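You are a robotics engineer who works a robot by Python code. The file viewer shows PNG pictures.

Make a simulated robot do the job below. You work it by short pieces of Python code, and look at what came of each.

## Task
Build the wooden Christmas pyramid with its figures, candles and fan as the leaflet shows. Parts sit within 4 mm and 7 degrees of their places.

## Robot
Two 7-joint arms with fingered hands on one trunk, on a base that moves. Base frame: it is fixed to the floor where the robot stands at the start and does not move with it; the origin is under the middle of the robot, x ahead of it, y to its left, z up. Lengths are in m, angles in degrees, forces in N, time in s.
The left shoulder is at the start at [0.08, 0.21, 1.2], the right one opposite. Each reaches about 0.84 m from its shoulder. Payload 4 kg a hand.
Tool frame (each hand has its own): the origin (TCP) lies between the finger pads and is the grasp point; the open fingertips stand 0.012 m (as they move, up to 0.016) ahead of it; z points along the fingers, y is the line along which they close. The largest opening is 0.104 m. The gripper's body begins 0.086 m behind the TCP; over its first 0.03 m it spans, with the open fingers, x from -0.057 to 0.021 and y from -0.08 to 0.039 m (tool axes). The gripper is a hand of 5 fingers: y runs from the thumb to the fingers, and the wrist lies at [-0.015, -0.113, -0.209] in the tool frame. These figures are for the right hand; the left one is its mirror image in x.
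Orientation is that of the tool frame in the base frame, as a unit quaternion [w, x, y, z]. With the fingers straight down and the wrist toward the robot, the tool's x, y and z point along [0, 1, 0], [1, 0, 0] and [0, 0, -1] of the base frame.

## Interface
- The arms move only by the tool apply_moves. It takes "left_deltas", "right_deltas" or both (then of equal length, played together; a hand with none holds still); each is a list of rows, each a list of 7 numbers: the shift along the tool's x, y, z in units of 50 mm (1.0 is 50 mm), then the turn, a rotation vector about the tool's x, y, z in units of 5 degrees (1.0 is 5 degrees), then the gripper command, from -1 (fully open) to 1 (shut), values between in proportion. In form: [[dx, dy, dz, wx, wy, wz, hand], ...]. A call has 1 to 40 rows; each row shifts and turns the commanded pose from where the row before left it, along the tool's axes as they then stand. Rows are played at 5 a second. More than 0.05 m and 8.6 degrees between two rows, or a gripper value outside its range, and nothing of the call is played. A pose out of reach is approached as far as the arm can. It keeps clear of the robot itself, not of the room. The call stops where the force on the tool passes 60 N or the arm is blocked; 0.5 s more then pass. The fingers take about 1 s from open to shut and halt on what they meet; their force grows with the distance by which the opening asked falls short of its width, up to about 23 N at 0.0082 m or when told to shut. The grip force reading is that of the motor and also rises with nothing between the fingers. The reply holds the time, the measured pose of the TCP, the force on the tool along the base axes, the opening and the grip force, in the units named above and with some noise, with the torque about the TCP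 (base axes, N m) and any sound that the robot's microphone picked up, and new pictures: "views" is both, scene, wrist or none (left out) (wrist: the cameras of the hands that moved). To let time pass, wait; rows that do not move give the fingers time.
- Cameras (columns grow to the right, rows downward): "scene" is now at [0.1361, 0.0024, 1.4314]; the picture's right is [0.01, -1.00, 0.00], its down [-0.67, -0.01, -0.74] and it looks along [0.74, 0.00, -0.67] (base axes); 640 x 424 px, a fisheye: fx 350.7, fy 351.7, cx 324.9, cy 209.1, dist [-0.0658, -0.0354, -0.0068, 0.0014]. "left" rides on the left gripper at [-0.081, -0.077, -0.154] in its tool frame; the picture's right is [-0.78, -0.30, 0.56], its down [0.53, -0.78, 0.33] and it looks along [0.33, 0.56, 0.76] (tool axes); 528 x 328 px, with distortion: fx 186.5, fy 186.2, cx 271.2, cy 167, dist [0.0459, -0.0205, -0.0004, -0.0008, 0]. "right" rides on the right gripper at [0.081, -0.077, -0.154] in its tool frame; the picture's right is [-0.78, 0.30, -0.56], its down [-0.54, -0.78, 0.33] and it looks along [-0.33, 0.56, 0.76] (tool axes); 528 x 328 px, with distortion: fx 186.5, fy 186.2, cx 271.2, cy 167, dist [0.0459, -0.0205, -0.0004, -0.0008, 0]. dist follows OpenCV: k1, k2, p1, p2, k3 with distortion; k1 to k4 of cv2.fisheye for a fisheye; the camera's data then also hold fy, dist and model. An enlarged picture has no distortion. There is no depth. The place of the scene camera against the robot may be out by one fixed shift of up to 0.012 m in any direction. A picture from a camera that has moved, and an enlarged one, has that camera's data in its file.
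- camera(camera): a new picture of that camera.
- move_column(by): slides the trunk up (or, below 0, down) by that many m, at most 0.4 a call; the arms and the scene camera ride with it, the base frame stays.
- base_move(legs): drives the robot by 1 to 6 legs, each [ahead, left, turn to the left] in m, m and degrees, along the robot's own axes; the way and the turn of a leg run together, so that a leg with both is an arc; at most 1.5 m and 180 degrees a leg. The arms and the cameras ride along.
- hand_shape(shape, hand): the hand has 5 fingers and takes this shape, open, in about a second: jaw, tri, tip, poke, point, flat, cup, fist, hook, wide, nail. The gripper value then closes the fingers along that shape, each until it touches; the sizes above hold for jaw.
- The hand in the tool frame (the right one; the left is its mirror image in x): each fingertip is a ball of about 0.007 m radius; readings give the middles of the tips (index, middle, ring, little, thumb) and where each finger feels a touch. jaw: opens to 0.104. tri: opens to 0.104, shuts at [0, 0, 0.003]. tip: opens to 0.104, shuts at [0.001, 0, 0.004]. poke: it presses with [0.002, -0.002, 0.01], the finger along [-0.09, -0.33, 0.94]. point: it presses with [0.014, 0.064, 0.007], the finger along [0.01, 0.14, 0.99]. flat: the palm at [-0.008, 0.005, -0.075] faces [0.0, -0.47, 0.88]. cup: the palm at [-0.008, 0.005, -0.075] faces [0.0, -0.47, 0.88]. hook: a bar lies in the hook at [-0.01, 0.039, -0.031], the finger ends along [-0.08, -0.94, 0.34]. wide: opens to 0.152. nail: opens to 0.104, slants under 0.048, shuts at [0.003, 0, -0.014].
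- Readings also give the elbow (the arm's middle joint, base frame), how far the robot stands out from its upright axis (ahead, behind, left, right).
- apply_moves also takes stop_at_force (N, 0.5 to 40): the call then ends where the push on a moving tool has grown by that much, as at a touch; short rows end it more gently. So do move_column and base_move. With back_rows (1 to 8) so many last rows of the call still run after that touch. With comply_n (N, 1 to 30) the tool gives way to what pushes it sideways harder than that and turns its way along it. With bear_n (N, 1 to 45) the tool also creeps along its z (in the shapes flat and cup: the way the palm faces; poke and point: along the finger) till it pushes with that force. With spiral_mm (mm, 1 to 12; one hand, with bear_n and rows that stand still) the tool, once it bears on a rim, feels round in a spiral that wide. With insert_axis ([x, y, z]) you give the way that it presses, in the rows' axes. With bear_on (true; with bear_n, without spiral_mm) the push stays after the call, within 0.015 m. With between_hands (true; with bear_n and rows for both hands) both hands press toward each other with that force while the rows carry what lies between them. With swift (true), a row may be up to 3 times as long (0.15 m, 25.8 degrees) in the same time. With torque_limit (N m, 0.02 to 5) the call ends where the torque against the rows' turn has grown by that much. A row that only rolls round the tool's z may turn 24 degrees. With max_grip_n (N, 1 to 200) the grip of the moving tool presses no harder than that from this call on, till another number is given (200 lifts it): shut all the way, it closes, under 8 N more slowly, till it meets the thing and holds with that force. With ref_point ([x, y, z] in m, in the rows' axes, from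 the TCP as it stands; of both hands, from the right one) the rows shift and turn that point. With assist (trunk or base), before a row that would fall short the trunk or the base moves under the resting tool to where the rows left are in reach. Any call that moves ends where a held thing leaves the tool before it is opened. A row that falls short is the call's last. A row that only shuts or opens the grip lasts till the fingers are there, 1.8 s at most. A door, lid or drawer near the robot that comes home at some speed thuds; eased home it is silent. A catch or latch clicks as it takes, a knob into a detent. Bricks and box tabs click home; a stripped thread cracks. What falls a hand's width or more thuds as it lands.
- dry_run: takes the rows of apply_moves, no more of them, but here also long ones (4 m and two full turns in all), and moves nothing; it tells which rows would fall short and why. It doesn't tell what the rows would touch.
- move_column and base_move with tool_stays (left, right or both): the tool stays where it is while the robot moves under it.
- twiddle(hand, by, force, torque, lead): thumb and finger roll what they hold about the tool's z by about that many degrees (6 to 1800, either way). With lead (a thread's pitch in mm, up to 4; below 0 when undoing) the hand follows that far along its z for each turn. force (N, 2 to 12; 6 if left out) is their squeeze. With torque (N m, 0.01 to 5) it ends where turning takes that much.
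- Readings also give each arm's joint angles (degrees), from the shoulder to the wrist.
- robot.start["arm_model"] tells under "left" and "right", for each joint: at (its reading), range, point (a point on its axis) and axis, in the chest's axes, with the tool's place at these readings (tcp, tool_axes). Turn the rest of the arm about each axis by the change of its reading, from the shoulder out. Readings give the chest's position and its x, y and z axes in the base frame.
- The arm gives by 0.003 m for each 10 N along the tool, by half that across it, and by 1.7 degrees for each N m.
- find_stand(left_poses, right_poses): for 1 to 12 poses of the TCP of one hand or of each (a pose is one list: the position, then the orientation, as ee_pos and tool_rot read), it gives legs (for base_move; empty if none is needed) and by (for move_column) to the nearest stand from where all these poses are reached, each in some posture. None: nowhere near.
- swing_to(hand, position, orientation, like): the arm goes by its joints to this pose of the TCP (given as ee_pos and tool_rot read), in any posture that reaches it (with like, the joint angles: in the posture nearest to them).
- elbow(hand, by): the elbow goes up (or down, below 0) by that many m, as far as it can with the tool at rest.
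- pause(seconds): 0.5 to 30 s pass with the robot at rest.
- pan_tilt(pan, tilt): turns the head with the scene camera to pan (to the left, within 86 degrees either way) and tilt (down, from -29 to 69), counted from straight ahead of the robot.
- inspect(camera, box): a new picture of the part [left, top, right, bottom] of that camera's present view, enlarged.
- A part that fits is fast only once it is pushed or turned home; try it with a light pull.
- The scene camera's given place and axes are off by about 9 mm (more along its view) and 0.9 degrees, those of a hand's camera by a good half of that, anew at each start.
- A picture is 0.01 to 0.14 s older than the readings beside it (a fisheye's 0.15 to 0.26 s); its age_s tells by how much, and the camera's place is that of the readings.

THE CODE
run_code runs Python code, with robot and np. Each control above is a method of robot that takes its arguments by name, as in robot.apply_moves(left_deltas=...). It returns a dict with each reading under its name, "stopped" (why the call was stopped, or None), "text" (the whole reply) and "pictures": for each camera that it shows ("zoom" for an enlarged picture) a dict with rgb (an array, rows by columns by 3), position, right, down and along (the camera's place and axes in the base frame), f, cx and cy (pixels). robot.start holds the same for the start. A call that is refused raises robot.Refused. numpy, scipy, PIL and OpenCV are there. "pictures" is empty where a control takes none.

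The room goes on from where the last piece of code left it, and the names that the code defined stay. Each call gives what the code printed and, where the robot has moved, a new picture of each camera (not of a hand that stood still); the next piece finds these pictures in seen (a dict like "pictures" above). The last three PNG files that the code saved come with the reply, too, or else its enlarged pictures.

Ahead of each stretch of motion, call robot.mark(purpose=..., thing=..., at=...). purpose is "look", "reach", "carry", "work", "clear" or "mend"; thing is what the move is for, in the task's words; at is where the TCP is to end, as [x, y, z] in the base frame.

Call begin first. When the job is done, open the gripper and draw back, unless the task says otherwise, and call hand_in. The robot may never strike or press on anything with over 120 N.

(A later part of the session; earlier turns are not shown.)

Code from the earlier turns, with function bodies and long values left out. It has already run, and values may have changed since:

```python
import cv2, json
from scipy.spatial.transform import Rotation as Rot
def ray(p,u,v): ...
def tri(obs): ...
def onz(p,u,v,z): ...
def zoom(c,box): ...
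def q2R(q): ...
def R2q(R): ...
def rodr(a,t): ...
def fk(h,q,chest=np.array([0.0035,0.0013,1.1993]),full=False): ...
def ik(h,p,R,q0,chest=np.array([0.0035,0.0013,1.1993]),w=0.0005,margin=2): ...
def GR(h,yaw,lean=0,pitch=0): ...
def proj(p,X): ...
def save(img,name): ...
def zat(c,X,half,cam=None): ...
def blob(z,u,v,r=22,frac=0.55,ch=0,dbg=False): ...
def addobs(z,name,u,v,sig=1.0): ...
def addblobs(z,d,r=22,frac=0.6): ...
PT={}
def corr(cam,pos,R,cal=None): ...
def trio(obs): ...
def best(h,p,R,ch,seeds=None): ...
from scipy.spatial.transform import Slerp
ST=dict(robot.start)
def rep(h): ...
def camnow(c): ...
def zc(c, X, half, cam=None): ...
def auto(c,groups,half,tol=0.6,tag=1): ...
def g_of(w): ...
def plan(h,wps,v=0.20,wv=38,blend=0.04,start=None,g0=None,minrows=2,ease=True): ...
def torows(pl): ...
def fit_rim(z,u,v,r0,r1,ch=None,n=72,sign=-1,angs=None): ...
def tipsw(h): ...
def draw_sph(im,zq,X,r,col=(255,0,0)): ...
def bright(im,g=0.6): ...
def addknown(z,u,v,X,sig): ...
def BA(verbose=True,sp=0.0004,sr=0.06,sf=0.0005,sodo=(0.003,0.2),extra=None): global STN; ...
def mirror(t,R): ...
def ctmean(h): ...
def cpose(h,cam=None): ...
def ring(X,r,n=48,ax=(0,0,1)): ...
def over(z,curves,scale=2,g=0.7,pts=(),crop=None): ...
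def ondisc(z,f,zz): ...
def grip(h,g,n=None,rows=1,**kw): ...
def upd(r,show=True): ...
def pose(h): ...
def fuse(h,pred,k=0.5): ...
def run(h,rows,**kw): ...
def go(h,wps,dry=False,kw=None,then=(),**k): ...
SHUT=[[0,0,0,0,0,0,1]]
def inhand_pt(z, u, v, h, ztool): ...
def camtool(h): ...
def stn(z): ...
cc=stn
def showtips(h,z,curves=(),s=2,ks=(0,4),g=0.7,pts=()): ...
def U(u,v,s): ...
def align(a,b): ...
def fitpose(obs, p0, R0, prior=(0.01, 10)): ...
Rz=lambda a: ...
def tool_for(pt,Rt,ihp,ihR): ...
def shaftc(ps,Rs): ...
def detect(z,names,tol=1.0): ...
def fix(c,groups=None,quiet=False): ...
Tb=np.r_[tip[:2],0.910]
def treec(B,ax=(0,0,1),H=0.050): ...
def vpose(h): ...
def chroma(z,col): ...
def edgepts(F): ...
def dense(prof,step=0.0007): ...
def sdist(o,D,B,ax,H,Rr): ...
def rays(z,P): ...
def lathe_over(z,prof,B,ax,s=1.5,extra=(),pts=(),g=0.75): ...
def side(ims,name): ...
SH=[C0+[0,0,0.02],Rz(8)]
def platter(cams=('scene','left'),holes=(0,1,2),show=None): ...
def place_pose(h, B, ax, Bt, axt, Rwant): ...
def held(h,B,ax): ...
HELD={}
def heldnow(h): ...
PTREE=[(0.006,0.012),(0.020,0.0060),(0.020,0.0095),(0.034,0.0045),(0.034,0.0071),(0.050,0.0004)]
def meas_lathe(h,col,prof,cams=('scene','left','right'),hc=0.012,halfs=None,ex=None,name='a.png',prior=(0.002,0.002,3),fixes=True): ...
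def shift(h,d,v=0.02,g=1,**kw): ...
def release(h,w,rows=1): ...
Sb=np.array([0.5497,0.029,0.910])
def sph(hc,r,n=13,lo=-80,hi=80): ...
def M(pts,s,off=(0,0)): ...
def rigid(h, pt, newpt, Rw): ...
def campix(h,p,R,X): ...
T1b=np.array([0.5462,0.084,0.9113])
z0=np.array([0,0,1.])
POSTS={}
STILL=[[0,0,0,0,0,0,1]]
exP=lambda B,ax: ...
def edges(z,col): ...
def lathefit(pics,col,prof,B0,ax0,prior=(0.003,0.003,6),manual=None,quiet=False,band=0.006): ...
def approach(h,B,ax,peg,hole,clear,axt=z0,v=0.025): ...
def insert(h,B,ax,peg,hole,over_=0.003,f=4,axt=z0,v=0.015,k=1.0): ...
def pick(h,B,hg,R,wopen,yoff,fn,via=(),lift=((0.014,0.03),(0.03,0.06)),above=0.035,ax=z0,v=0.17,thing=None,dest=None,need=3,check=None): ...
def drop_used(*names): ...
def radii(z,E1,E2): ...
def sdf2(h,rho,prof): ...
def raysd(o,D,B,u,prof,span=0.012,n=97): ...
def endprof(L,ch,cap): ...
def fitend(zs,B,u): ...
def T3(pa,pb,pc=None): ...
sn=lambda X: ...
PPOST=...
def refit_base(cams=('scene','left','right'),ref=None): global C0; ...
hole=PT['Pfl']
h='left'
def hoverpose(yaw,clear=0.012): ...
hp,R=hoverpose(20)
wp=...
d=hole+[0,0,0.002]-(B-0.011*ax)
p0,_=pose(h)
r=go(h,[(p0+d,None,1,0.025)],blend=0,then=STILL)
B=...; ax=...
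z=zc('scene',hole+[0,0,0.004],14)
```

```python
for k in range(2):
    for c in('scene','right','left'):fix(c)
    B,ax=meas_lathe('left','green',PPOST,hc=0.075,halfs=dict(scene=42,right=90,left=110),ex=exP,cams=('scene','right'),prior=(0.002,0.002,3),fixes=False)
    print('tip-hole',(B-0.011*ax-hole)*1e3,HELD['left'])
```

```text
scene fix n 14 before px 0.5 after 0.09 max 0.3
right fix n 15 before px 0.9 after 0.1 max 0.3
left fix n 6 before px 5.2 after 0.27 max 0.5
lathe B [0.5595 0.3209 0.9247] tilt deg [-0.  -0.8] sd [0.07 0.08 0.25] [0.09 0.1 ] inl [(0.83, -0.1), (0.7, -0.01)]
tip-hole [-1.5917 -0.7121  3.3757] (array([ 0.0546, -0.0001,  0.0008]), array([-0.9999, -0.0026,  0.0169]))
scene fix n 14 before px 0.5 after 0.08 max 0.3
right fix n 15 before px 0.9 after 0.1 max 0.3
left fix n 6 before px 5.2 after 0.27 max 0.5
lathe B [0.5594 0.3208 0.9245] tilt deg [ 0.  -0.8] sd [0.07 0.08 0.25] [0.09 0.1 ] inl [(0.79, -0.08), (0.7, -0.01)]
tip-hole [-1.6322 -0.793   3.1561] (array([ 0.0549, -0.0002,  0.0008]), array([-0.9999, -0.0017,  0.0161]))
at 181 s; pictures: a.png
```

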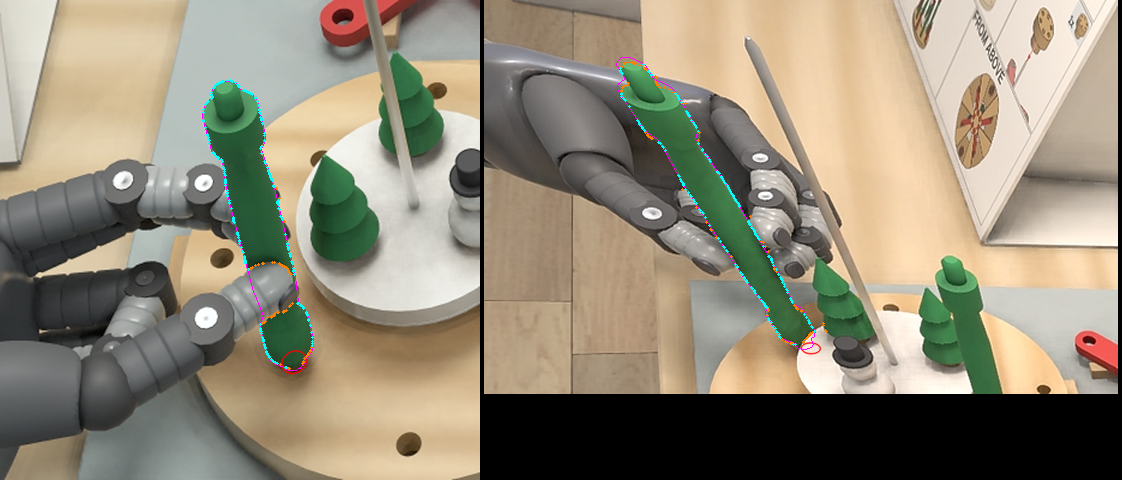

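```python
p0,_=pose(h)
r=go(h,[(p0+[0.0011,0.0005,-0.001],None,1,0.012),(p0+[0.0011,0.0005,-0.0165],None,1,0.015)],blend=0,kw=dict(stop_at_force=3))
print('went',(pose(h)[0]-p0)*1e3)
B,ax=meas_lathe('left','green',PPOST,hc=0.075,halfs=dict(scene=42,right=90,left=110),ex=exP,cams=('scene','right'),prior=(0.002,0.002,3))
print('B-hole',(B-hole)*1e3)
```

```text
STOPPED: stopped in row 7 (left hand): the force on the tool changed by as much as was asked; the commanded pose now lies on the row's line, as far along as the tool got
left est [0.5587 0.3229 0.9647] meas-pred mm [-1.6 -1.3  3.6] deg [-0.  -0.1  0. ] F [-0.1, 0.6, 0.1] T [0.01, -0.01, -0.01] w 0.0095 gf 13.7 q [ 104   47 -134   99   16   24  107] t 183.0
  touch [[-0.0072, 0.008, 0.004], [0.0077, 0.0074, 0.0042], None, None, [-0.0002, -0.007, 0.0027]] tips [[-0.0083, 0.0117, 0.0041], [0.0084, 0.012, 0.0038], [0.0001, -0.0115, 0.0038]]
went [ -0.5232  -0.7936 -12.9226]
lathe B [0.5608 0.3215 0.9104] tilt deg [-0.3 -1.6] sd [0.07 0.08 0.17] [0.09 0.1 ] inl [(0.79, -0.05), (0.84, -0.03)]
B-hole [-0.2156 -0.236   0.0701]
at 183 s; pictures: scene, left, a.png
```

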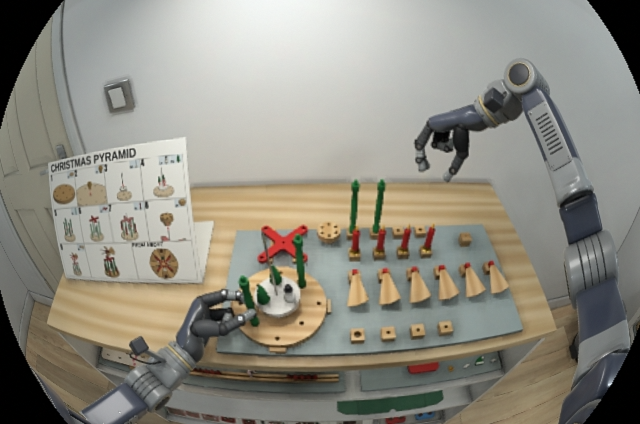

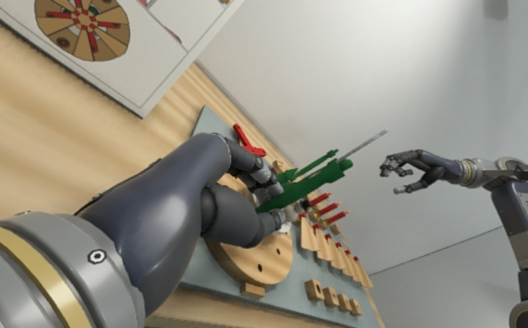

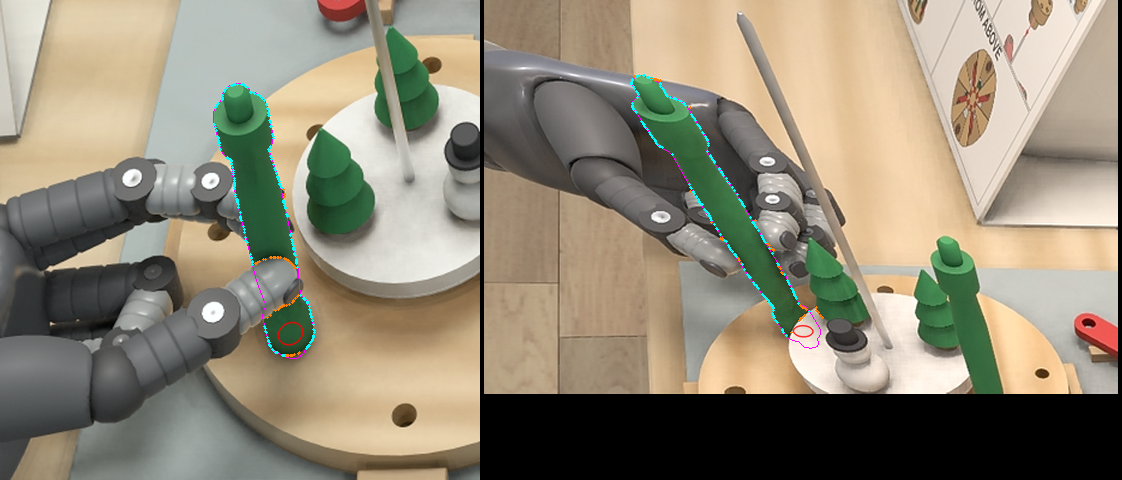

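```python
drop_used('Pfl')
for c in('scene','right','left'):fix(c,quiet=True)
pv,Rv=vpose('left')
z1=zc('scene',B+0.075*ax,42);z2=zc('right',B+0.075*ax,90)
def T_(a,b):
    X=tri([(cc(z1),*U(a[0],a[1],0.75)),(cc(z2),*U(b[0]-484,b[1],1.2))]);X=X[0] if isinstance(X,tuple) else X;return Rv.T@(X-pv)
for nm,a,b in[('DIP',(210,181),(772,199)),('PIP',(132,178),(766,161)),('thIP',(212,312),(661,216))]:print(nm,T_(a,b)*1e3)
def balls(h,w):
    # left-hand model (mirror for right); w = opening
    t=w/2+0.007;k=max(0,w-0.01)/0.094;S=[]
    for x in(-0.0085,0.009):
        tip=np.array([x,t,0.004]);dip=np.array([x,t+0.016-0.012*k,-0.008-0.008*k]);pip=np.array([x,0.034+0.024*k,-0.031-0.010*k]);mcp=np.array([x,0.018,-0.082])
        S+=[(tip,.0072),((tip+dip)/2,.008),(dip,.0085),((dip+pip)/2,.0085),(pip,.010),((2*pip+mcp)/3,.011),((pip+2*mcp)/3,.012),(mcp,.015)]
    tip=np.array([0,-t,0.003]);ip=np.array([0,-t-0.014+0.012*k,-0.016-0.005*k]);mp=np.array([0,-0.036-0.018*k,-0.048]);
    S+=[(tip,.008),((tip+ip)/2,.0085),(ip,.010),((ip+mp)/2,.011),(mp,.014),(np.array([0.002,-0.042,-0.072]),.018),(np.array([0.004,-0.048,-0.098]),.024)]
    for x,dz in((0.027,0),(0.044,-0.008)):
        S+=[(np.array([x-0.003,-0.005,-0.060+dz]),.008),(np.array([x,0.006,-0.042+dz]),.009),(np.array([x,0.026,-0.040+dz]),.010),(np.array([x,0.024,-0.062+dz]),.011),(np.array([x,0.016,-0.083+dz]),.014)]
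    for x in(-0.003,0.017,0.037):S+=[(np.array([x,-0.005,-0.102]),.02),(np.array([0.017+(x-0.017)*.7,-0.035,-0.118]),.024)]
    S+=[(np.array([0.015,-0.065,-0.14]),.036),(np.array([0.015,-0.09,-0.175]),.04),(np.array([0.015,-0.113,-0.209]),.05),(np.array([-0.081,-0.082,-0.162]),.022),(np.array([-0.045,-0.082,-0.162]),.015)]
    C=np.array([s[0] for s in S]);r=np.array([s[1] for s in S])
    if h=='right':C=C*[-1,1,1]
    return C,r
def drawballs(z,h,p,R,w,s=1.0,im=None):
    im=cv2.resize(z['rgb'],None,fx=s,fy=s,interpolation=cv2.INTER_CUBIC) if im is None else im;C,r=balls(h,w);X=p+C@R.T;zq=cc(z);uv=(proj(zq,X)+.5)*s-.5
    for x,q,rr in zip(X,uv,r):
        d=(x-zq['position'])@np.array(zq['along'])
        if d>0.02 and np.abs(q).max()<5000:cv2.circle(im,(int(q[0]),int(q[1])),int(rr/d*z['f']*s),(255,255,0),1)
    return im
z1=zc('scene',pv-0.07*Rv[:,2]-0.03*Rv[:,1],85);z2=zc('right',pv-0.05*Rv[:,2],90)
side([drawballs(z1,'left',pv,Rv,0.01,1.2),drawballs(z2,'left',pv,Rv,0.01,1.8)],'a.png')
```

```text
DIP [-18.8522  19.2245  -9.4971]
PIP [-21.042   27.1073 -33.2755]
thIP [-10.6636 -23.0055 -16.5885]
at 183 s; pictures: a.png
```

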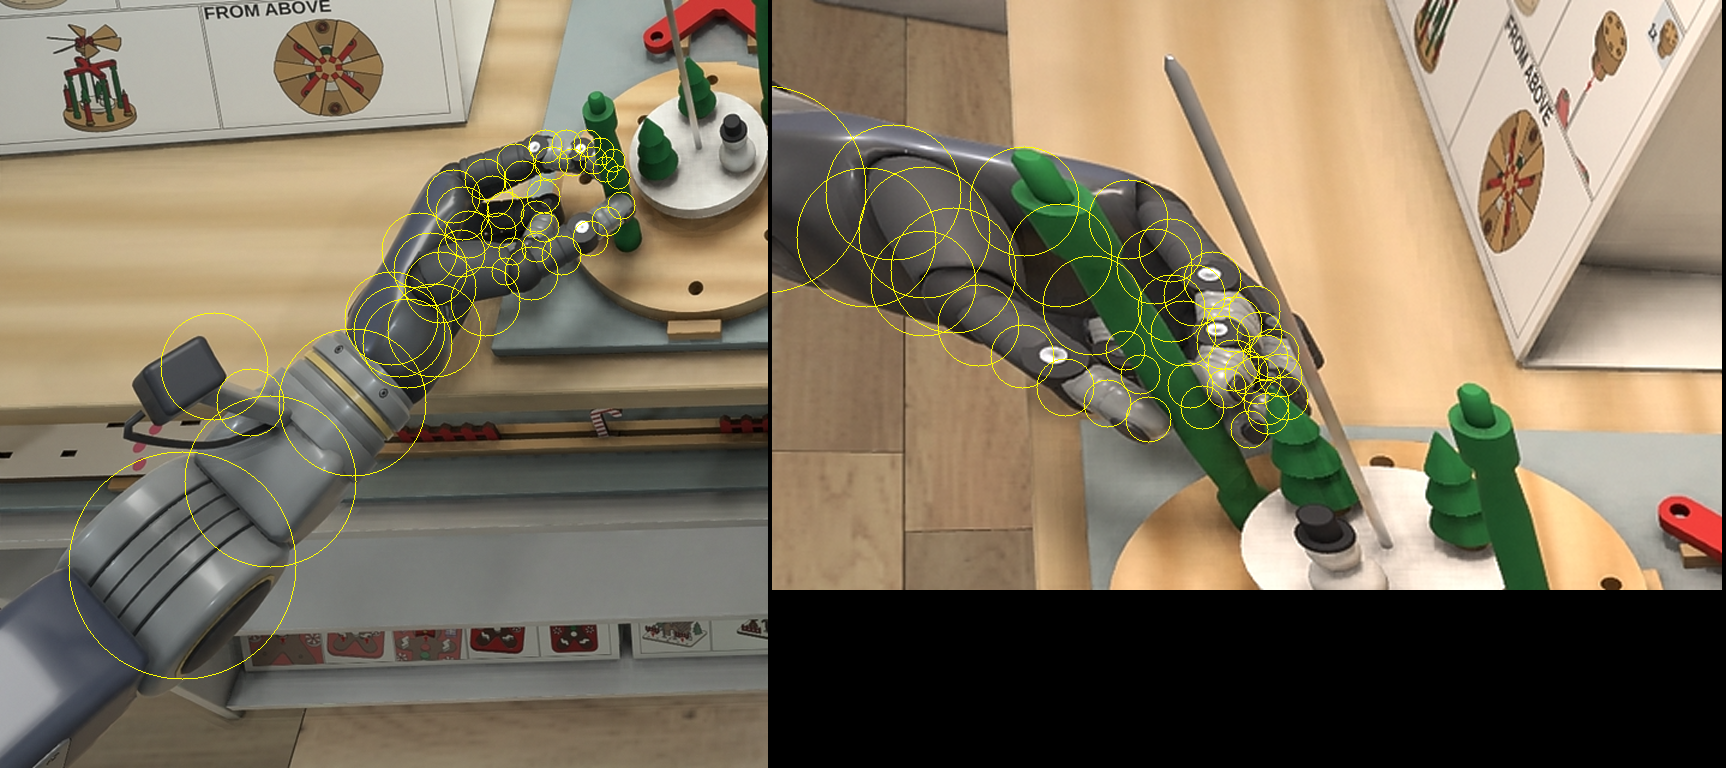

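```python
OB={}
def cap(n,a,b,r):OB[n]=(np.array(a,float),np.array(b,float),r)
def vert(n,B,h0,h1,r):cap(n,np.array(B)+[0,0,h0],np.array(B)+[0,0,h1],r)
vert('rod',[0.6057,0.281,0.94],0,0.158,0.004)
vert('Pbr',PT['Pbr'],0,0.135,0.008);vert('Pfl',PT['Pfl'],0,0.135,0.008)
vert('T1',POSTS['T1'][0],0,0.135,0.008);vert('T2',POSTS['T2'][0],0,0.135,0.008)
for i,a in enumerate((8,128,248)):
    c=np.array([0.6057,0.281,0.9403])+0.026*np.array([np.cos(np.radians(a)),np.sin(np.radians(a)),0]);vert('fig%d'%i,c,0.008,0.018,0.012);vert('figt%d'%i,c,0.02,0.044,0.007)
for n,(x,y) in dict(c1=(0.737,0.138),c2=(0.7395,0.086),c3=(0.742,0.034),c4=(0.744,-0.018)).items():vert(n,[x,y,0.91],0,0.07,0.0075)
def segd(X,a,b):
    d=b-a;t=np.clip((X-a)@d/(d@d),0,1);return np.linalg.norm(X-a-t[:,None]*d,axis=1)
def discd(X,c,R,z1,z2):
    dr=np.linalg.norm(X[:,:2]-c[:2],axis=1)-R;dz=np.maximum(X[:,2]-z2,z1-X[:,2]);return np.where((dr<0)&(dz<0),np.maximum(dr,dz),np.hypot(np.maximum(dr,0),np.maximum(dz,0)))
DISC={'base':(PT['B0'],0.09,0.88,0.9103),'platter':(PT['B0'],0.044,0.925,0.9403),'hub':(np.array([0.7874,0.192,0]),0.025,0.88,0.924),'cross':(PT['X0'],0.07,0.88,0.9121)}
def clear_pose(h,p,R,w,part=None,skip=(),arm=None):
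    C,r=balls(h,w);X=p+C@R.T
    if part is not None:X=np.vstack([X,p+part[0]@R.T]);r=np.r_[r,part[1]]
    if arm is not None:
        wr=p+R@np.array([0.015 if h=='left' else -0.015,-0.113,-0.209]);X=np.vstack([X,[wr+(arm-wr)*s for s in np.linspace(0.1,1,10)]]);r=np.r_[r,[0.045]*10]
    o={}
    for n,(a,b,rr) in OB.items():
        if n not in skip:d=segd(X,a,b)-r-rr;o[n]=(d.min(),int(d.argmin()))
    for n,t in DISC.items():
        if n not in skip:d=discd(X,*t)-r;o[n]=(d.min(),int(d.argmin()))
    d=np.maximum.reduce([0.465-X[:,1],(0.667+0.28*(X[:,2]-0.888)-X[:,0])*0.96,X[:,2]-1.16])-r;o['leaflet']=(d.min(),int(d.argmin()))
    d=np.maximum(X[:,2]-0.8945,0.495-X[:,0])-r;o['mat']=(d.min(),int(d.argmin()))
    return o
def check(h,wps,part=None,skip=(),wheld=0.012,lim=0.03,start=None,q0=None,**k):
    seq,(p,R)=plan(h,wps,start=start,**k);best_={};q=np.array(q0 if q0 is not None else ST[h+'_joint angles'],float);ch=np.array(ST['chest position'])
    for i,(p1,R1,g) in enumerate(seq):
        q,e,el=ik(h,p1,R1,q,ch)
        for s in(0.5,1):
            pp=p+(p1-p)*s;RR=Slerp([0,1],Rot.from_matrix([R,R1]))([s]).as_matrix()[0]
            for n,(d,j) in clear_pose(h,pp,RR,max(wheld,(1-g)/2*0.104),part,skip,el).items():
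                if d<best_.get(n,(9,))[0]:best_[n]=(d,i+1,j)
        p,R=p1,R1
    print('  clear mm (row,ball):',{n:(round(d*1e3),i,j) for n,(d,i,j) in sorted(best_.items(),key=lambda t:t[1][0]) if d<lim},'q end',q.round(0))
    return q
def lathepart(b,a,prof,step=0.008):
    H=np.arange(prof[0][0]+0.003,prof[-1][0],step);return np.array([b+x*a for x in H]),np.interp(H,[p[0] for p in prof],[p[1] for p in prof])
h='left';p0,R0n=pose(h);B1=POSTS['T1'][0]
for yaw,L in[(0,75),(-10,75),(-15,75),(-10,80)]:
    R=GR(h,yaw,L);gp=B1+[0,0,0.088]-0.0025*R[:,2];g=g_of(0.036)
    wp=[(p0-0.04*R0n[:,2]+[0,0,0.004],None,g,0.08),([0.575,0.385,1.10],GR(h,5,70),g),([0.70,0.30,1.12],GR(h,yaw,65),g),(gp-0.045*R[:,2]+[0,0,0.012],R,g),(gp-0.025*R[:,2],R,g,0.08),(gp,R,g,0.06)]
    print(yaw,L);check(h,wp,g0=g,v=0.18);r=go(h,wp,dry=True,g0=g,v=0.18)
```

```text
0 75
  clear mm (row,ball): {'Pfl': (8, 1, 0), 'T1': (9, 21, 16), 'leaflet': (9, 16, 41), 'base': (10, 1, 30), 'fig1': (12, 1, 8), 'platter': (12, 1, 8), 'mat': (12, 1, 32), 'figt1': (17, 1, 0), 'c1': (22, 21, 17)} q end [  20.   73. -108.   49.   28.   23.  135.]
21 rows: every row is in reach
-10 75
  clear mm (row,ball): {'leaflet': (-19, 15, 41), 'Pfl': (8, 1, 0), 'T1': (9, 21, 16), 'base': (10, 1, 30), 'fig1': (12, 1, 8), 'platter': (12, 1, 8), 'mat': (12, 1, 32), 'figt1': (17, 1, 0), 'c1': (25, 21, 16)} q end [  13.   75. -116.   33.   26.   42.  144.]
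21 rows: every row is in reach
-15 75
  clear mm (row,ball): {'leaflet': (-32, 15, 41), 'Pfl': (8, 1, 0), 'T1': (9, 21, 16), 'base': (10, 1, 30), 'fig1': (12, 1, 8), 'platter': (12, 1, 8), 'mat': (12, 1, 32), 'figt1': (17, 1, 0), 'c1': (25, 21, 16)} q end [   8.   74. -118.   22.   24.   52.  148.]
21 rows: every row is in reach
-10 80
  clear mm (row,ball): {'leaflet': (-23, 15, 41), 'Pfl': (8, 1, 0), 'T1': (9, 21, 16), 'base': (10, 1, 30), 'fig1': (12, 1, 8), 'platter': (12, 1, 8), 'mat': (12, 1, 32), 'figt1': (17, 1, 0), 'c1': (25, 21, 16)} q end [  12.   72. -113.   29.   28.   46.  144.]
21 rows: every row is in reach
at 183 s; pictures: scene
```

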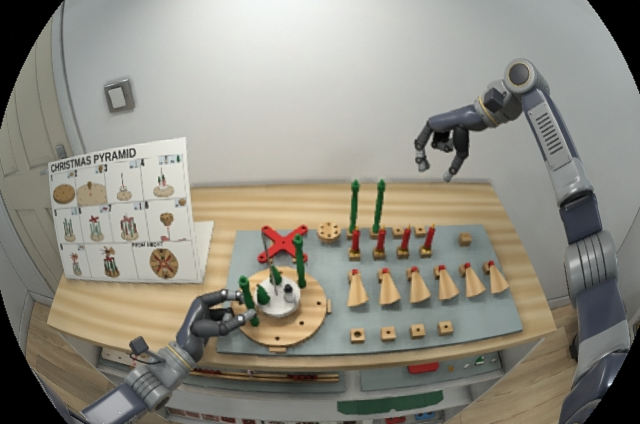

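```python
for yaw,L in[(8,78),(12,78)]:
    R=GR(h,yaw,L);gp=B1+[0,0,0.088]-0.0025*R[:,2];g=g_of(0.036)
    wp=[(p0-0.04*R0n[:,2]+[0,0,0.008],None,g,0.08),([0.58,0.375,1.09],GR(h,10,72),g),([0.70,0.28,1.11],GR(h,yaw+2,68),g),(gp-0.045*R[:,2]+[0,0,0.012],R,g),(gp-0.025*R[:,2],R,g,0.08),(gp,R,g,0.06)]
    print(yaw,L);q=check(h,wp,g0=g,v=0.18,lim=0.05);r=go(h,wp,dry=True,g0=g,v=0.18)
    b_=R.T@(B1-gp);a_=R.T@z0;R2=GR(h,0,L);hp=PT['Pbl']+[0,0,0.011+0.012]-R2@b_
    wp2=[(gp+[0,0,0.02],R,1,0.04),(gp+[-0.01,0.02,0.06],R,1),([0.69,0.30,1.06],GR(h,8,L),1),(hp+[0.004,0.004,0.018],R2,1),(hp,R2,1,0.06)]
    check(h,wp2,part=lathepart(b_,a_,PPOST),skip=('T1',),start=(gp,R),q0=q,g0=1,v=0.16,lim=0.05)
```

```text
8 78
  clear mm (row,ball): {'Pfl': (8, 1, 0), 'T1': (9, 20, 16), 'base': (10, 1, 30), 'fig1': (12, 1, 8), 'platter': (12, 1, 8), 'figt0': (12, 20, 41), 'mat': (13, 1, 32), 'figt1': (17, 1, 0), 'rod': (18, 20, 41), 'c1': (18, 20, 18), 'Pbr': (21, 20, 40), 'fig0': (26, 20, 41), 'leaflet': (29, 15, 41), 'hub': (32, 20, 30), 'T2': (39, 20, 16), 'c2': (47, 20, 16), 'cross': (49, 20, 31), 'figt2': (49, 20, 41)} q end [ 24.  63. -94.  56.  26.  11. 125.]
20 rows: every row is in reach
  clear mm (row,ball): {'mat': (6, 1, 44), 'platter': (8, 14, 45), 'base': (11, 14, 44), 'figt0': (14, 1, 41), 'Pfl': (17, 1, 64), 'rod': (18, 1, 41), 'hub': (19, 4, 44), 'Pbr': (21, 1, 40), 'leaflet': (22, 12, 32), 'fig0': (25, 14, 46), 'c1': (25, 1, 18), 'figt1': (29, 1, 41), 'T2': (36, 1, 45), 'fig1': (40, 1, 41), 'cross': (42, 11, 44), 'figt2': (50, 1, 41)} q end [  66.   78. -119.   86.   22.   32.  130.]
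12 78
  clear mm (row,ball): {'Pfl': (1, 20, 45), 'rod': (2, 20, 41), 'figt0': (2, 20, 41), 'T1': (9, 20, 16), 'Pbr': (9, 20, 40), 'base': (10, 1, 30), 'fig1': (12, 1, 8), 'platter': (12, 1, 8), 'mat': (13, 1, 32), 'figt1': (15, 20, 41), 'c1': (16, 20, 18), 'fig0': (18, 20, 41), 'hub': (32, 20, 30), 'figt2': (35, 20, 41), 'T2': (37, 20, 16), 'leaflet': (44, 15, 41), 'fig2': (44, 20, 41), 'c2': (46, 20, 16), 'cross': (48, 20, 31)} q end [ 25.  58. -86.  60.  19.   4. 123.]
20 rows: every row is in reach
  clear mm (row,ball): {'Pfl': (1, 1, 64), 'rod': (2, 1, 41), 'figt0': (3, 1, 41), 'mat': (6, 1, 44), 'platter': (8, 14, 45), 'Pbr': (9, 1, 40), 'base': (11, 14, 44), 'figt1': (16, 1, 41), 'hub': (19, 4, 44), 'fig0': (20, 1, 41), 'leaflet': (22, 12, 32), 'c1': (24, 1, 18), 'fig1': (29, 1, 41), 'T2': (35, 1, 16), 'figt2': (35, 1, 41), 'cross': (42, 11, 44), 'fig2': (46, 1, 41)} q end [  66.   78. -119.   86.   21.   32.  131.]
at 183 s; pictures: scene
```

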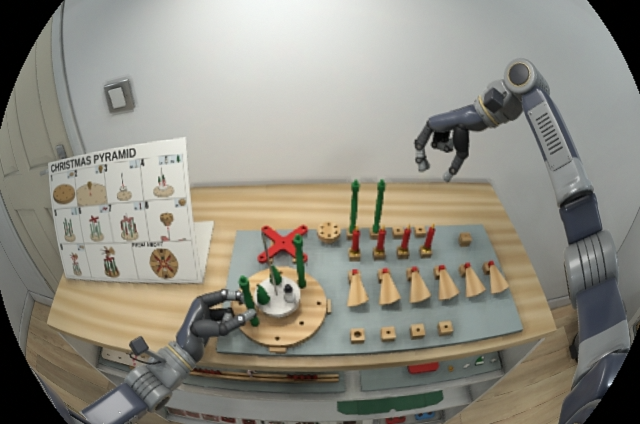

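```python
_b=balls
def balls(h,w):
    C,r=_b(h,w);r=r.copy();r[41]=0.058;return C,r
R=GR(h,0,75);gp=B1+[0,0,0.090]-0.0025*R[:,2];g=g_of(0.036)
wp=[(p0-0.04*R0n[:,2]+[0,0,0.008],None,g,0.08),([0.585,0.37,1.09],GR(h,14,72),g),([0.70,0.27,1.115],GR(h,13,68),g),(gp-0.036*R[:,2]+[-0.003,0,0.02],GR(h,3,74),g),(gp-0.02*R[:,2],R,g,0.08),(gp,R,g,0.06)]
q=check(h,wp,g0=g,v=0.18,lim=0.05);r=go(h,wp,dry=True,g0=g,v=0.18)
b_=R.T@(B1-gp);a_=R.T@z0;R2=GR(h,0,75);hp=PT['Pbl']+[0,0,0.011+0.012]-R2@b_
wp2=[(gp+[0,0,0.02],R,1,0.04),(gp+[-0.01,0.02,0.065],GR(h,2,75),1),([0.685,0.30,1.065],GR(h,10,75),1),(hp+[0.004,0.004,0.018],R2,1),(hp,R2,1,0.06)]
check(h,wp2,part=lathepart(b_,a_,PPOST),skip=('T1',),start=(gp,R),q0=q,g0=1,v=0.16,lim=0.05)
```

```text
clear mm (row,ball): {'Pfl': (8, 1, 0), 'T1': (9, 20, 16), 'base': (10, 1, 30), 'fig1': (12, 1, 8), 'platter': (12, 1, 8), 'mat': (13, 1, 32), 'figt1': (17, 1, 0), 'leaflet': (18, 15, 41), 'rod': (21, 10, 16), 'c1': (23, 20, 17), 'figt0': (35, 20, 41), 'T2': (38, 20, 0), 'hub': (39, 20, 30), 'Pbr': (45, 20, 40), 'fig0': (47, 20, 41)} q end [  20.   74. -110.   49.   31.   23.  133.]
20 rows: every row is in reach
  clear mm (row,ball): {'mat': (6, 1, 44), 'platter': (8, 14, 45), 'base': (11, 14, 44), 'hub': (19, 3, 45), 'leaflet': (23, 12, 32), 'fig0': (25, 14, 46), 'c1': (30, 1, 18), 'figt0': (30, 14, 50), 'T2': (34, 1, 0), 'Pbr': (35, 9, 18), 'rod': (40, 14, 16), 'fig1': (42, 14, 46), 'Pfl': (44, 14, 18), 'cross': (45, 11, 44), 'figt1': (47, 14, 50)} q end [  65.   82. -121.   87.   26.   30.  128.]
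at 183 s; pictures: scene
```

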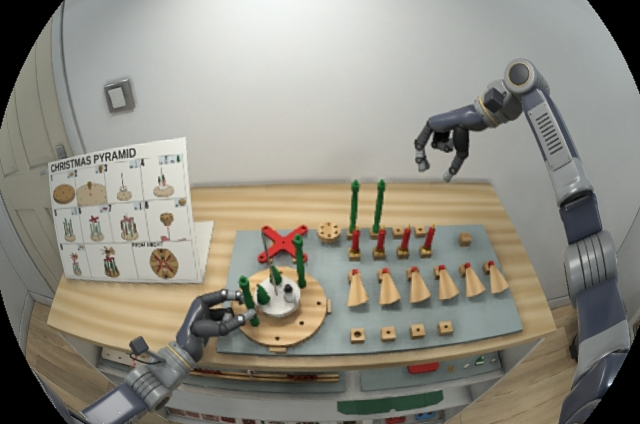

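```python
robot.mark(purpose='clear',thing='post',at=[float(x) for x in wp[0][0]])
r=release(h,0.036)
robot.mark(purpose='reach',thing='post',at=[float(x) for x in gp])
p0,R0n=pose(h)
r=go(h,wp[:-1],v=0.18,then=[[0,0,0,0,0,0,g]])
for c in('scene','right','left'):fix(c)
pv,Rv=vpose(h);print('vision offset',(pose(h)[0]-pv)*1e3)
zs=[zc('scene',B1+[0,0,0.075],36),zc('right',B1+[0,0,0.075],75),zc('left',B1+[0,0,0.09],75)];zs=[z for z in zs if z is not None]
Bq,aq=lathefit(zs,'green',PPOST,B1,z0,prior=(0.0005,0.0005,1));print('post in tool',Rv.T@(Bq+0.09*aq-pv)*1e3)
side([lathe_over(z,PPOST,Bq,aq,0.75 if z['cam']=='scene' else 1.2) for z in zs],'a.png')
```

```text
>> left_mean force: [0.06, 0.09, 0.1]
  >> right_mean force: [0.0, 0.04, -0.16]
left est [0.5587 0.3229 0.9648] meas-pred mm [-0.  -0.   0.1] deg [-0.   0.1  0. ] F [0.4, -0.6, 0.1] T [-0.03, 0.01, -0.02] w 0.0339 gf 0.1 q [ 104   47 -134   99   16   24  107] t 184.7
left est [0.7962 0.1633 1.0063] meas-pred mm [-0.7  1.4 -0.1] deg [ 0.1  0.  -0.2] F [0.1, 0.3, -0.2] T [0.02, 0.02, -0.03] w 0.0339 gf 0.1 q [  23   75 -111   52   31   24  134] t 189.3
scene fix n 13 before px 0.5 after 0.13 max 0.5
right fix n 12 before px 1.0 after 0.16 max 0.5
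left fix n 3 before px 6.0 after 0.09 max 0.2
vision offset [ 0.1643  0.8889 -0.8028]
lathe B [0.7968 0.1407 0.9096] tilt deg [ 0.1 -0.1] sd [0.07 0.06 0.13] [0.1  0.08] inl [(0.92, -0.08), (0.92, -0.13), (0.68, -0.12)]
post in tool [ 1.5993  1.0603 23.0681]
at 189 s; pictures: scene, left, a.png
```

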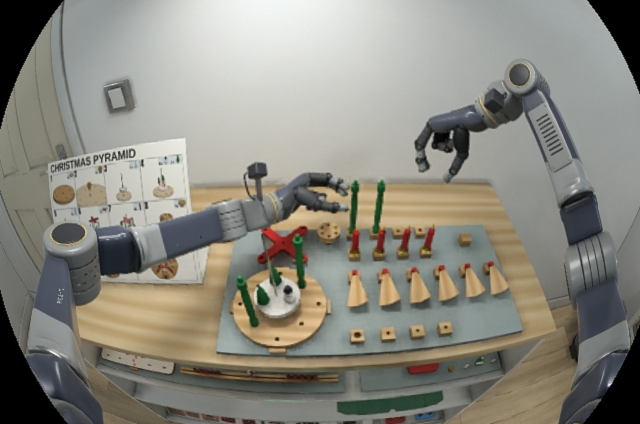

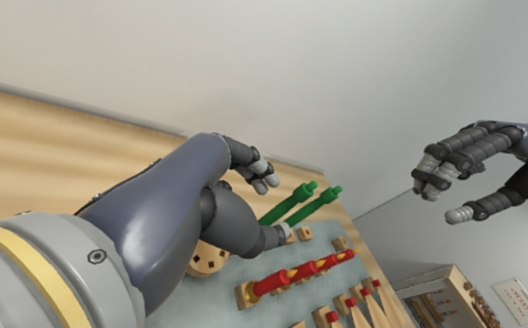

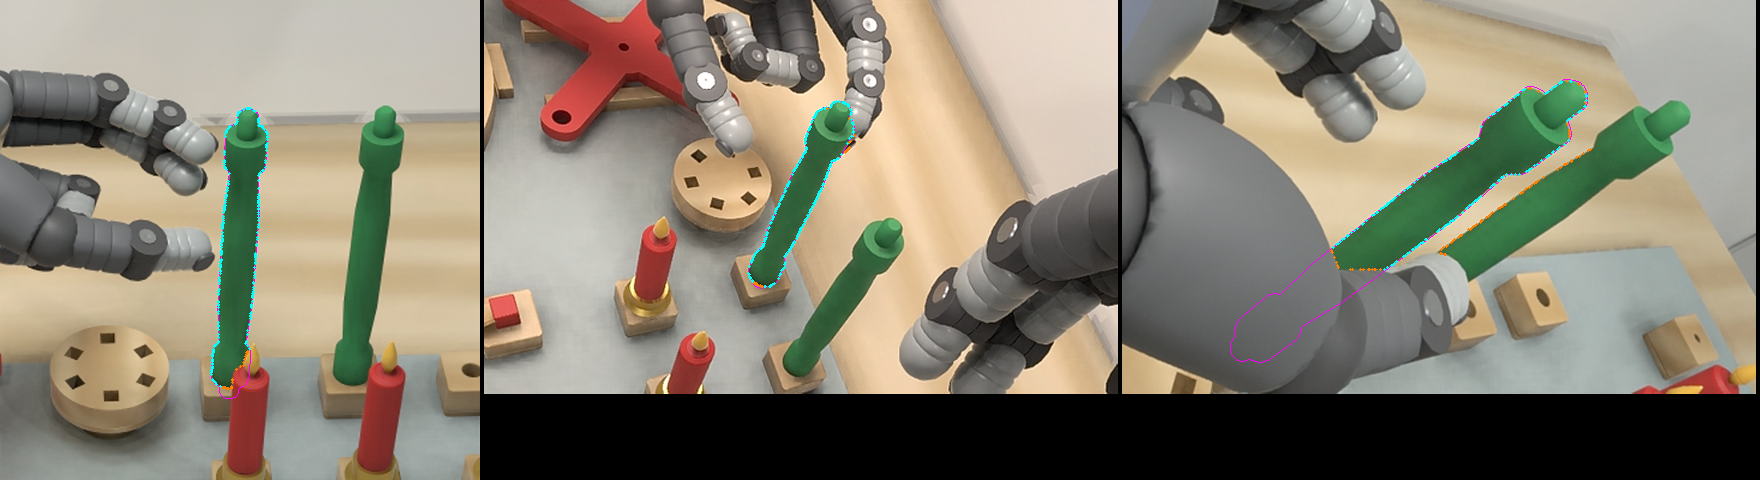

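```python
p0,Rn=pose(h);tp=Rv.T@(Bq+0.088*aq-pv)
r=go(h,[(p0+Rn@(tp-[0,0,0.0028]),None,g,0.06)],then=SHUT,kw=dict(max_grip_n=14))
fix('left',quiet=True);held(h,Bq,aq)
B,ax=meas_lathe('left','green',PPOST,hc=0.075,halfs=dict(scene=36,right=75,left=90),prior=(0.002,0.001,3))
b_,a_=HELD[h];print(HELD[h],'axis at grip',(b_+a_*(-b_@a_))*1e3)
```

```text
left est [0.7976 0.1445 0.9982] meas-pred mm [0.8 0.9 1.7] deg [ 0.1 -0.1 -0.1] F [-0.8, 0.1, 0.1] T [-0.02, -0.01, 0.02] w 0.0069 gf 14.2 q [  20   74 -110   50   31   23  133] t 191.4
  touch [[-0.0091, 0.0054, 0.0054], [0.008, 0.0057, 0.0058], None, None, [-0.0013, -0.0089, 0.0054]] tips [[-0.0088, 0.012, 0.0052], [0.009, 0.0108, 0.0038], [-0.0005, -0.014, 0.0035]]
lathe B [0.7969 0.1403 0.9099] tilt deg [-1.3 -1. ] sd [0.08 0.06 0.11] [0.09 0.08] inl [(0.75, -0.09), (0.73, -0.07), (0.88, -0.12)]
(array([ 0.0854, -0.0005,  0.0273]), array([-0.9697, -0.0225, -0.2431])) axis at grip [-1.3296 -2.519   5.5365]
at 191 s; pictures: scene, left, a.png
```

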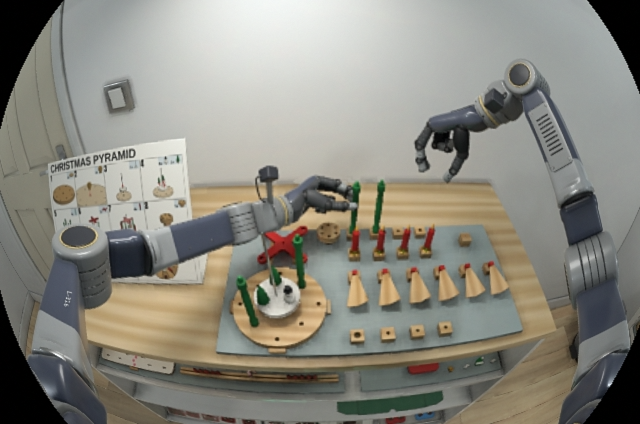

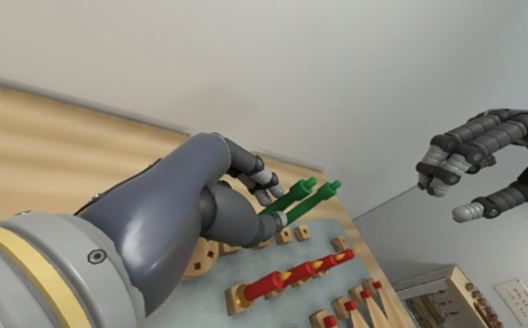

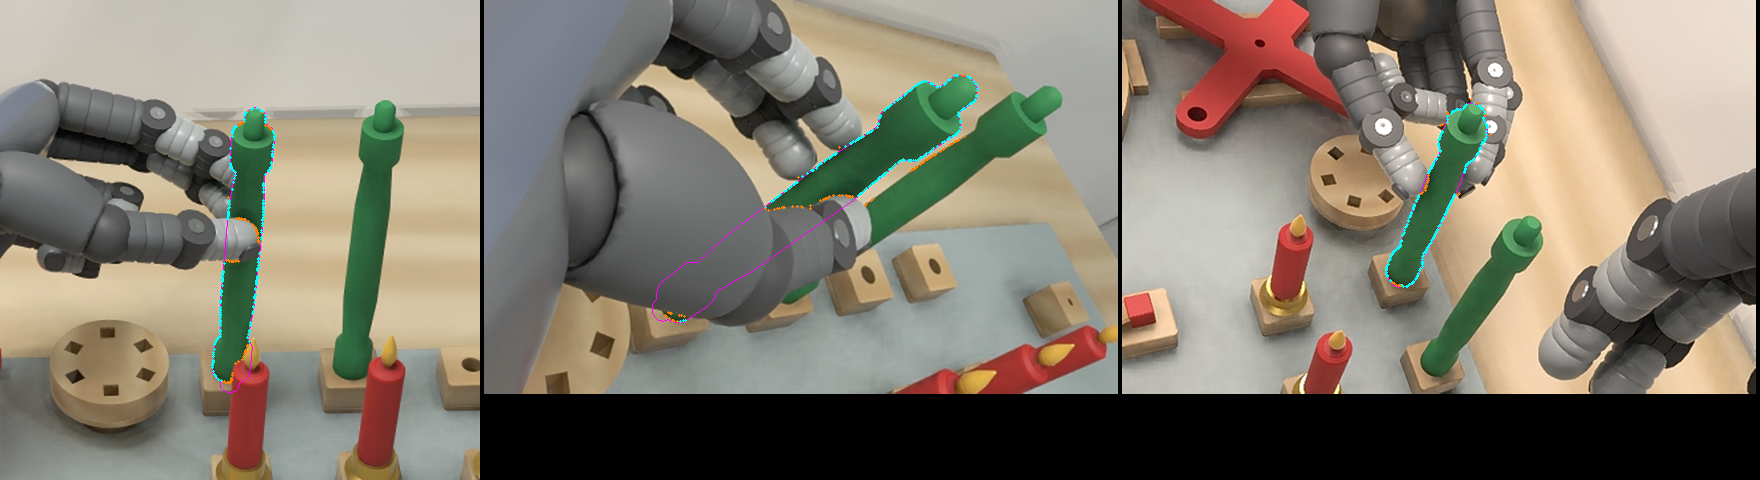

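```python
R2=GR(h,0,75);hole=PT['Pbl']
robot.mark(purpose='carry',thing='post',at=[float(x) for x in hole-R2@HELD[h][0]])
p0,Rn=pose(h)
r=go(h,[(p0+[0,0,0.008],None,1,0.02)],blend=0,then=STILL)
B,ax=meas_lathe('left','green',PPOST,hc=0.075,halfs=dict(scene=36,right=75,left=90),prior=(0.002,0.001,3))
b_,a_=HELD[h];print(HELD[h],'axis at grip',(b_+a_*(-b_@a_))*1e3)
```

```text
STOPPED: stopped in row 3 (left hand): the held thing left the tool; the commanded pose is now the measured one
left est [0.7988 0.145  1.001 ] meas-pred mm [ 1.2  0.4 -5.2] deg [ 0.1 -0.   0. ] F [0.8, 0.3, -0.9] T [0.02, -0.01, 0.01] w 0.0 gf 7.8 q [  20   74 -110   50   31   23  133] t 192.4
lathe B [0.7966 0.1392 0.9133] tilt deg [-3.2 -2.2] sd [0.12 0.18 0.25] [0.11 0.17] inl [(0.09, -0.31), (0.48, 0.02), (0.2, 0.06)]
(array([ 0.0849, -0.002 ,  0.027 ]), array([-0.9737, -0.0553, -0.221 ])) axis at grip [-1.292  -6.9253  7.4255]
at 192 s; pictures: scene, left, a.png
```

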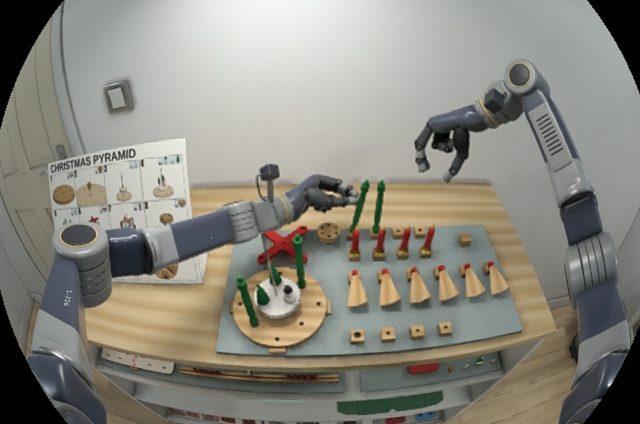

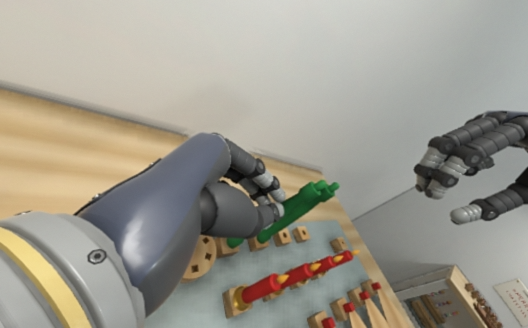

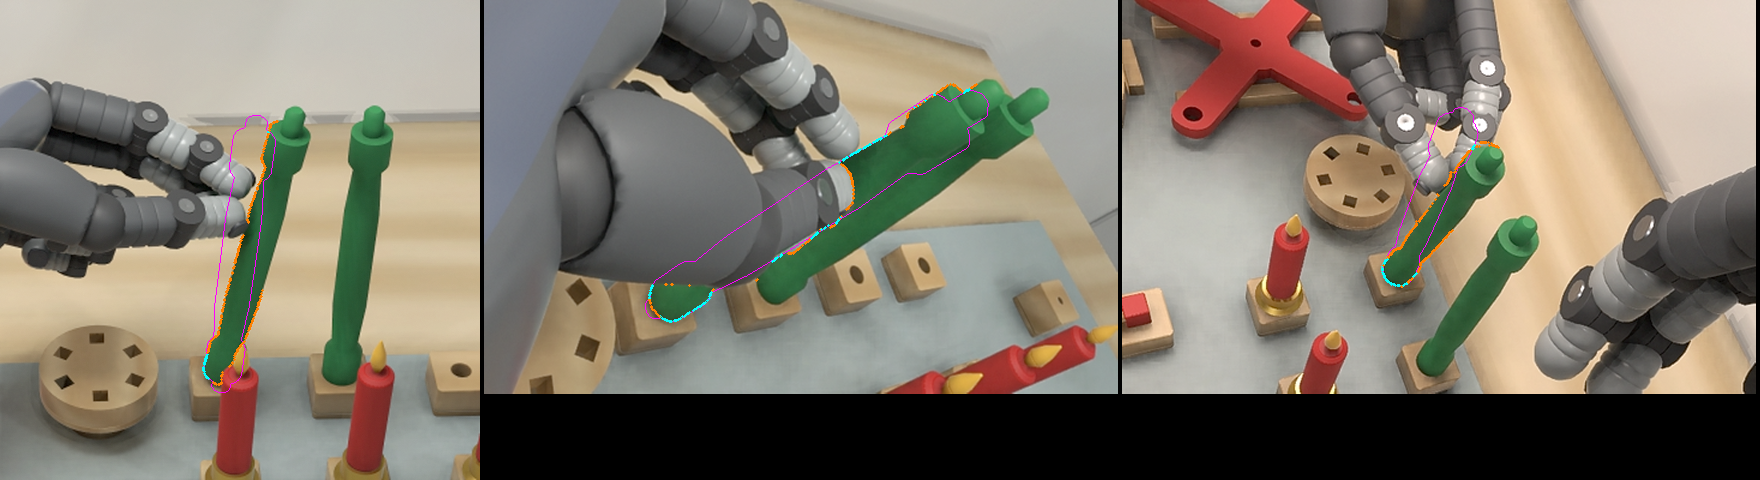

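```python
zs=[zc('scene',B1+[0,-0.01,0.075],36),zc('right',B1+[0,-0.01,0.075],75),zc('left',B1+[0,-0.01,0.075],90)]
a0=np.array([0,-0.13,1.]);a0/=np.linalg.norm(a0)
Bq,aq=lathefit(zs,'green',PPOST,B1+[0,0,0.002],a0,prior=(0.003,0.003,6))
Bq,aq=lathefit(zs,'green',PPOST,Bq,aq,prior=(0.003,0.003,6))
pv,Rv=vpose(h);b_,a_=Rv.T@(Bq-pv),Rv.T@aq;print(b_,a_,'axis at grip',(b_+a_*(-b_@a_))*1e3,ST['left_fingertips'],ST.get('left_touch'))
side([lathe_over(z,PPOST,Bq,aq,0.75 if z['cam']=='scene' else 1.2) for z in zs],'a.png')
side([zc('scene',B1,10)['rgb'],zc('right',B1,20)['rgb'],zc('left',B1,25)['rgb']],'b.png')
```

```text
lathe B [0.7966 0.1397 0.9131] tilt deg [-0.1 -8.7] sd [0.08 0.06 0.11] [0.09 0.08] inl [(0.83, -0.07), (0.63, 0.02), (0.58, -0.17)]
lathe B [0.7966 0.1397 0.913 ] tilt deg [-0.1 -8.7] sd [0.08 0.06 0.11] [0.09 0.08] inl [(0.85, -0.03), (0.62, 0.01), (0.55, -0.17)]
[ 0.0853 -0.0021  0.0267] [-0.994  -0.0008 -0.1093] axis at grip [-1.8744 -2.1303 17.069 ] [[-0.0091, 0.0055, 0.0033], [0.0094, 0.0031, 0.0034], [0.0239, -0.0078, -0.0543], [0.0358, -0.0083, -0.0624], [-0.0017, -0.0062, 0.0027]] None
at 192 s; pictures: a.png, b.png
```

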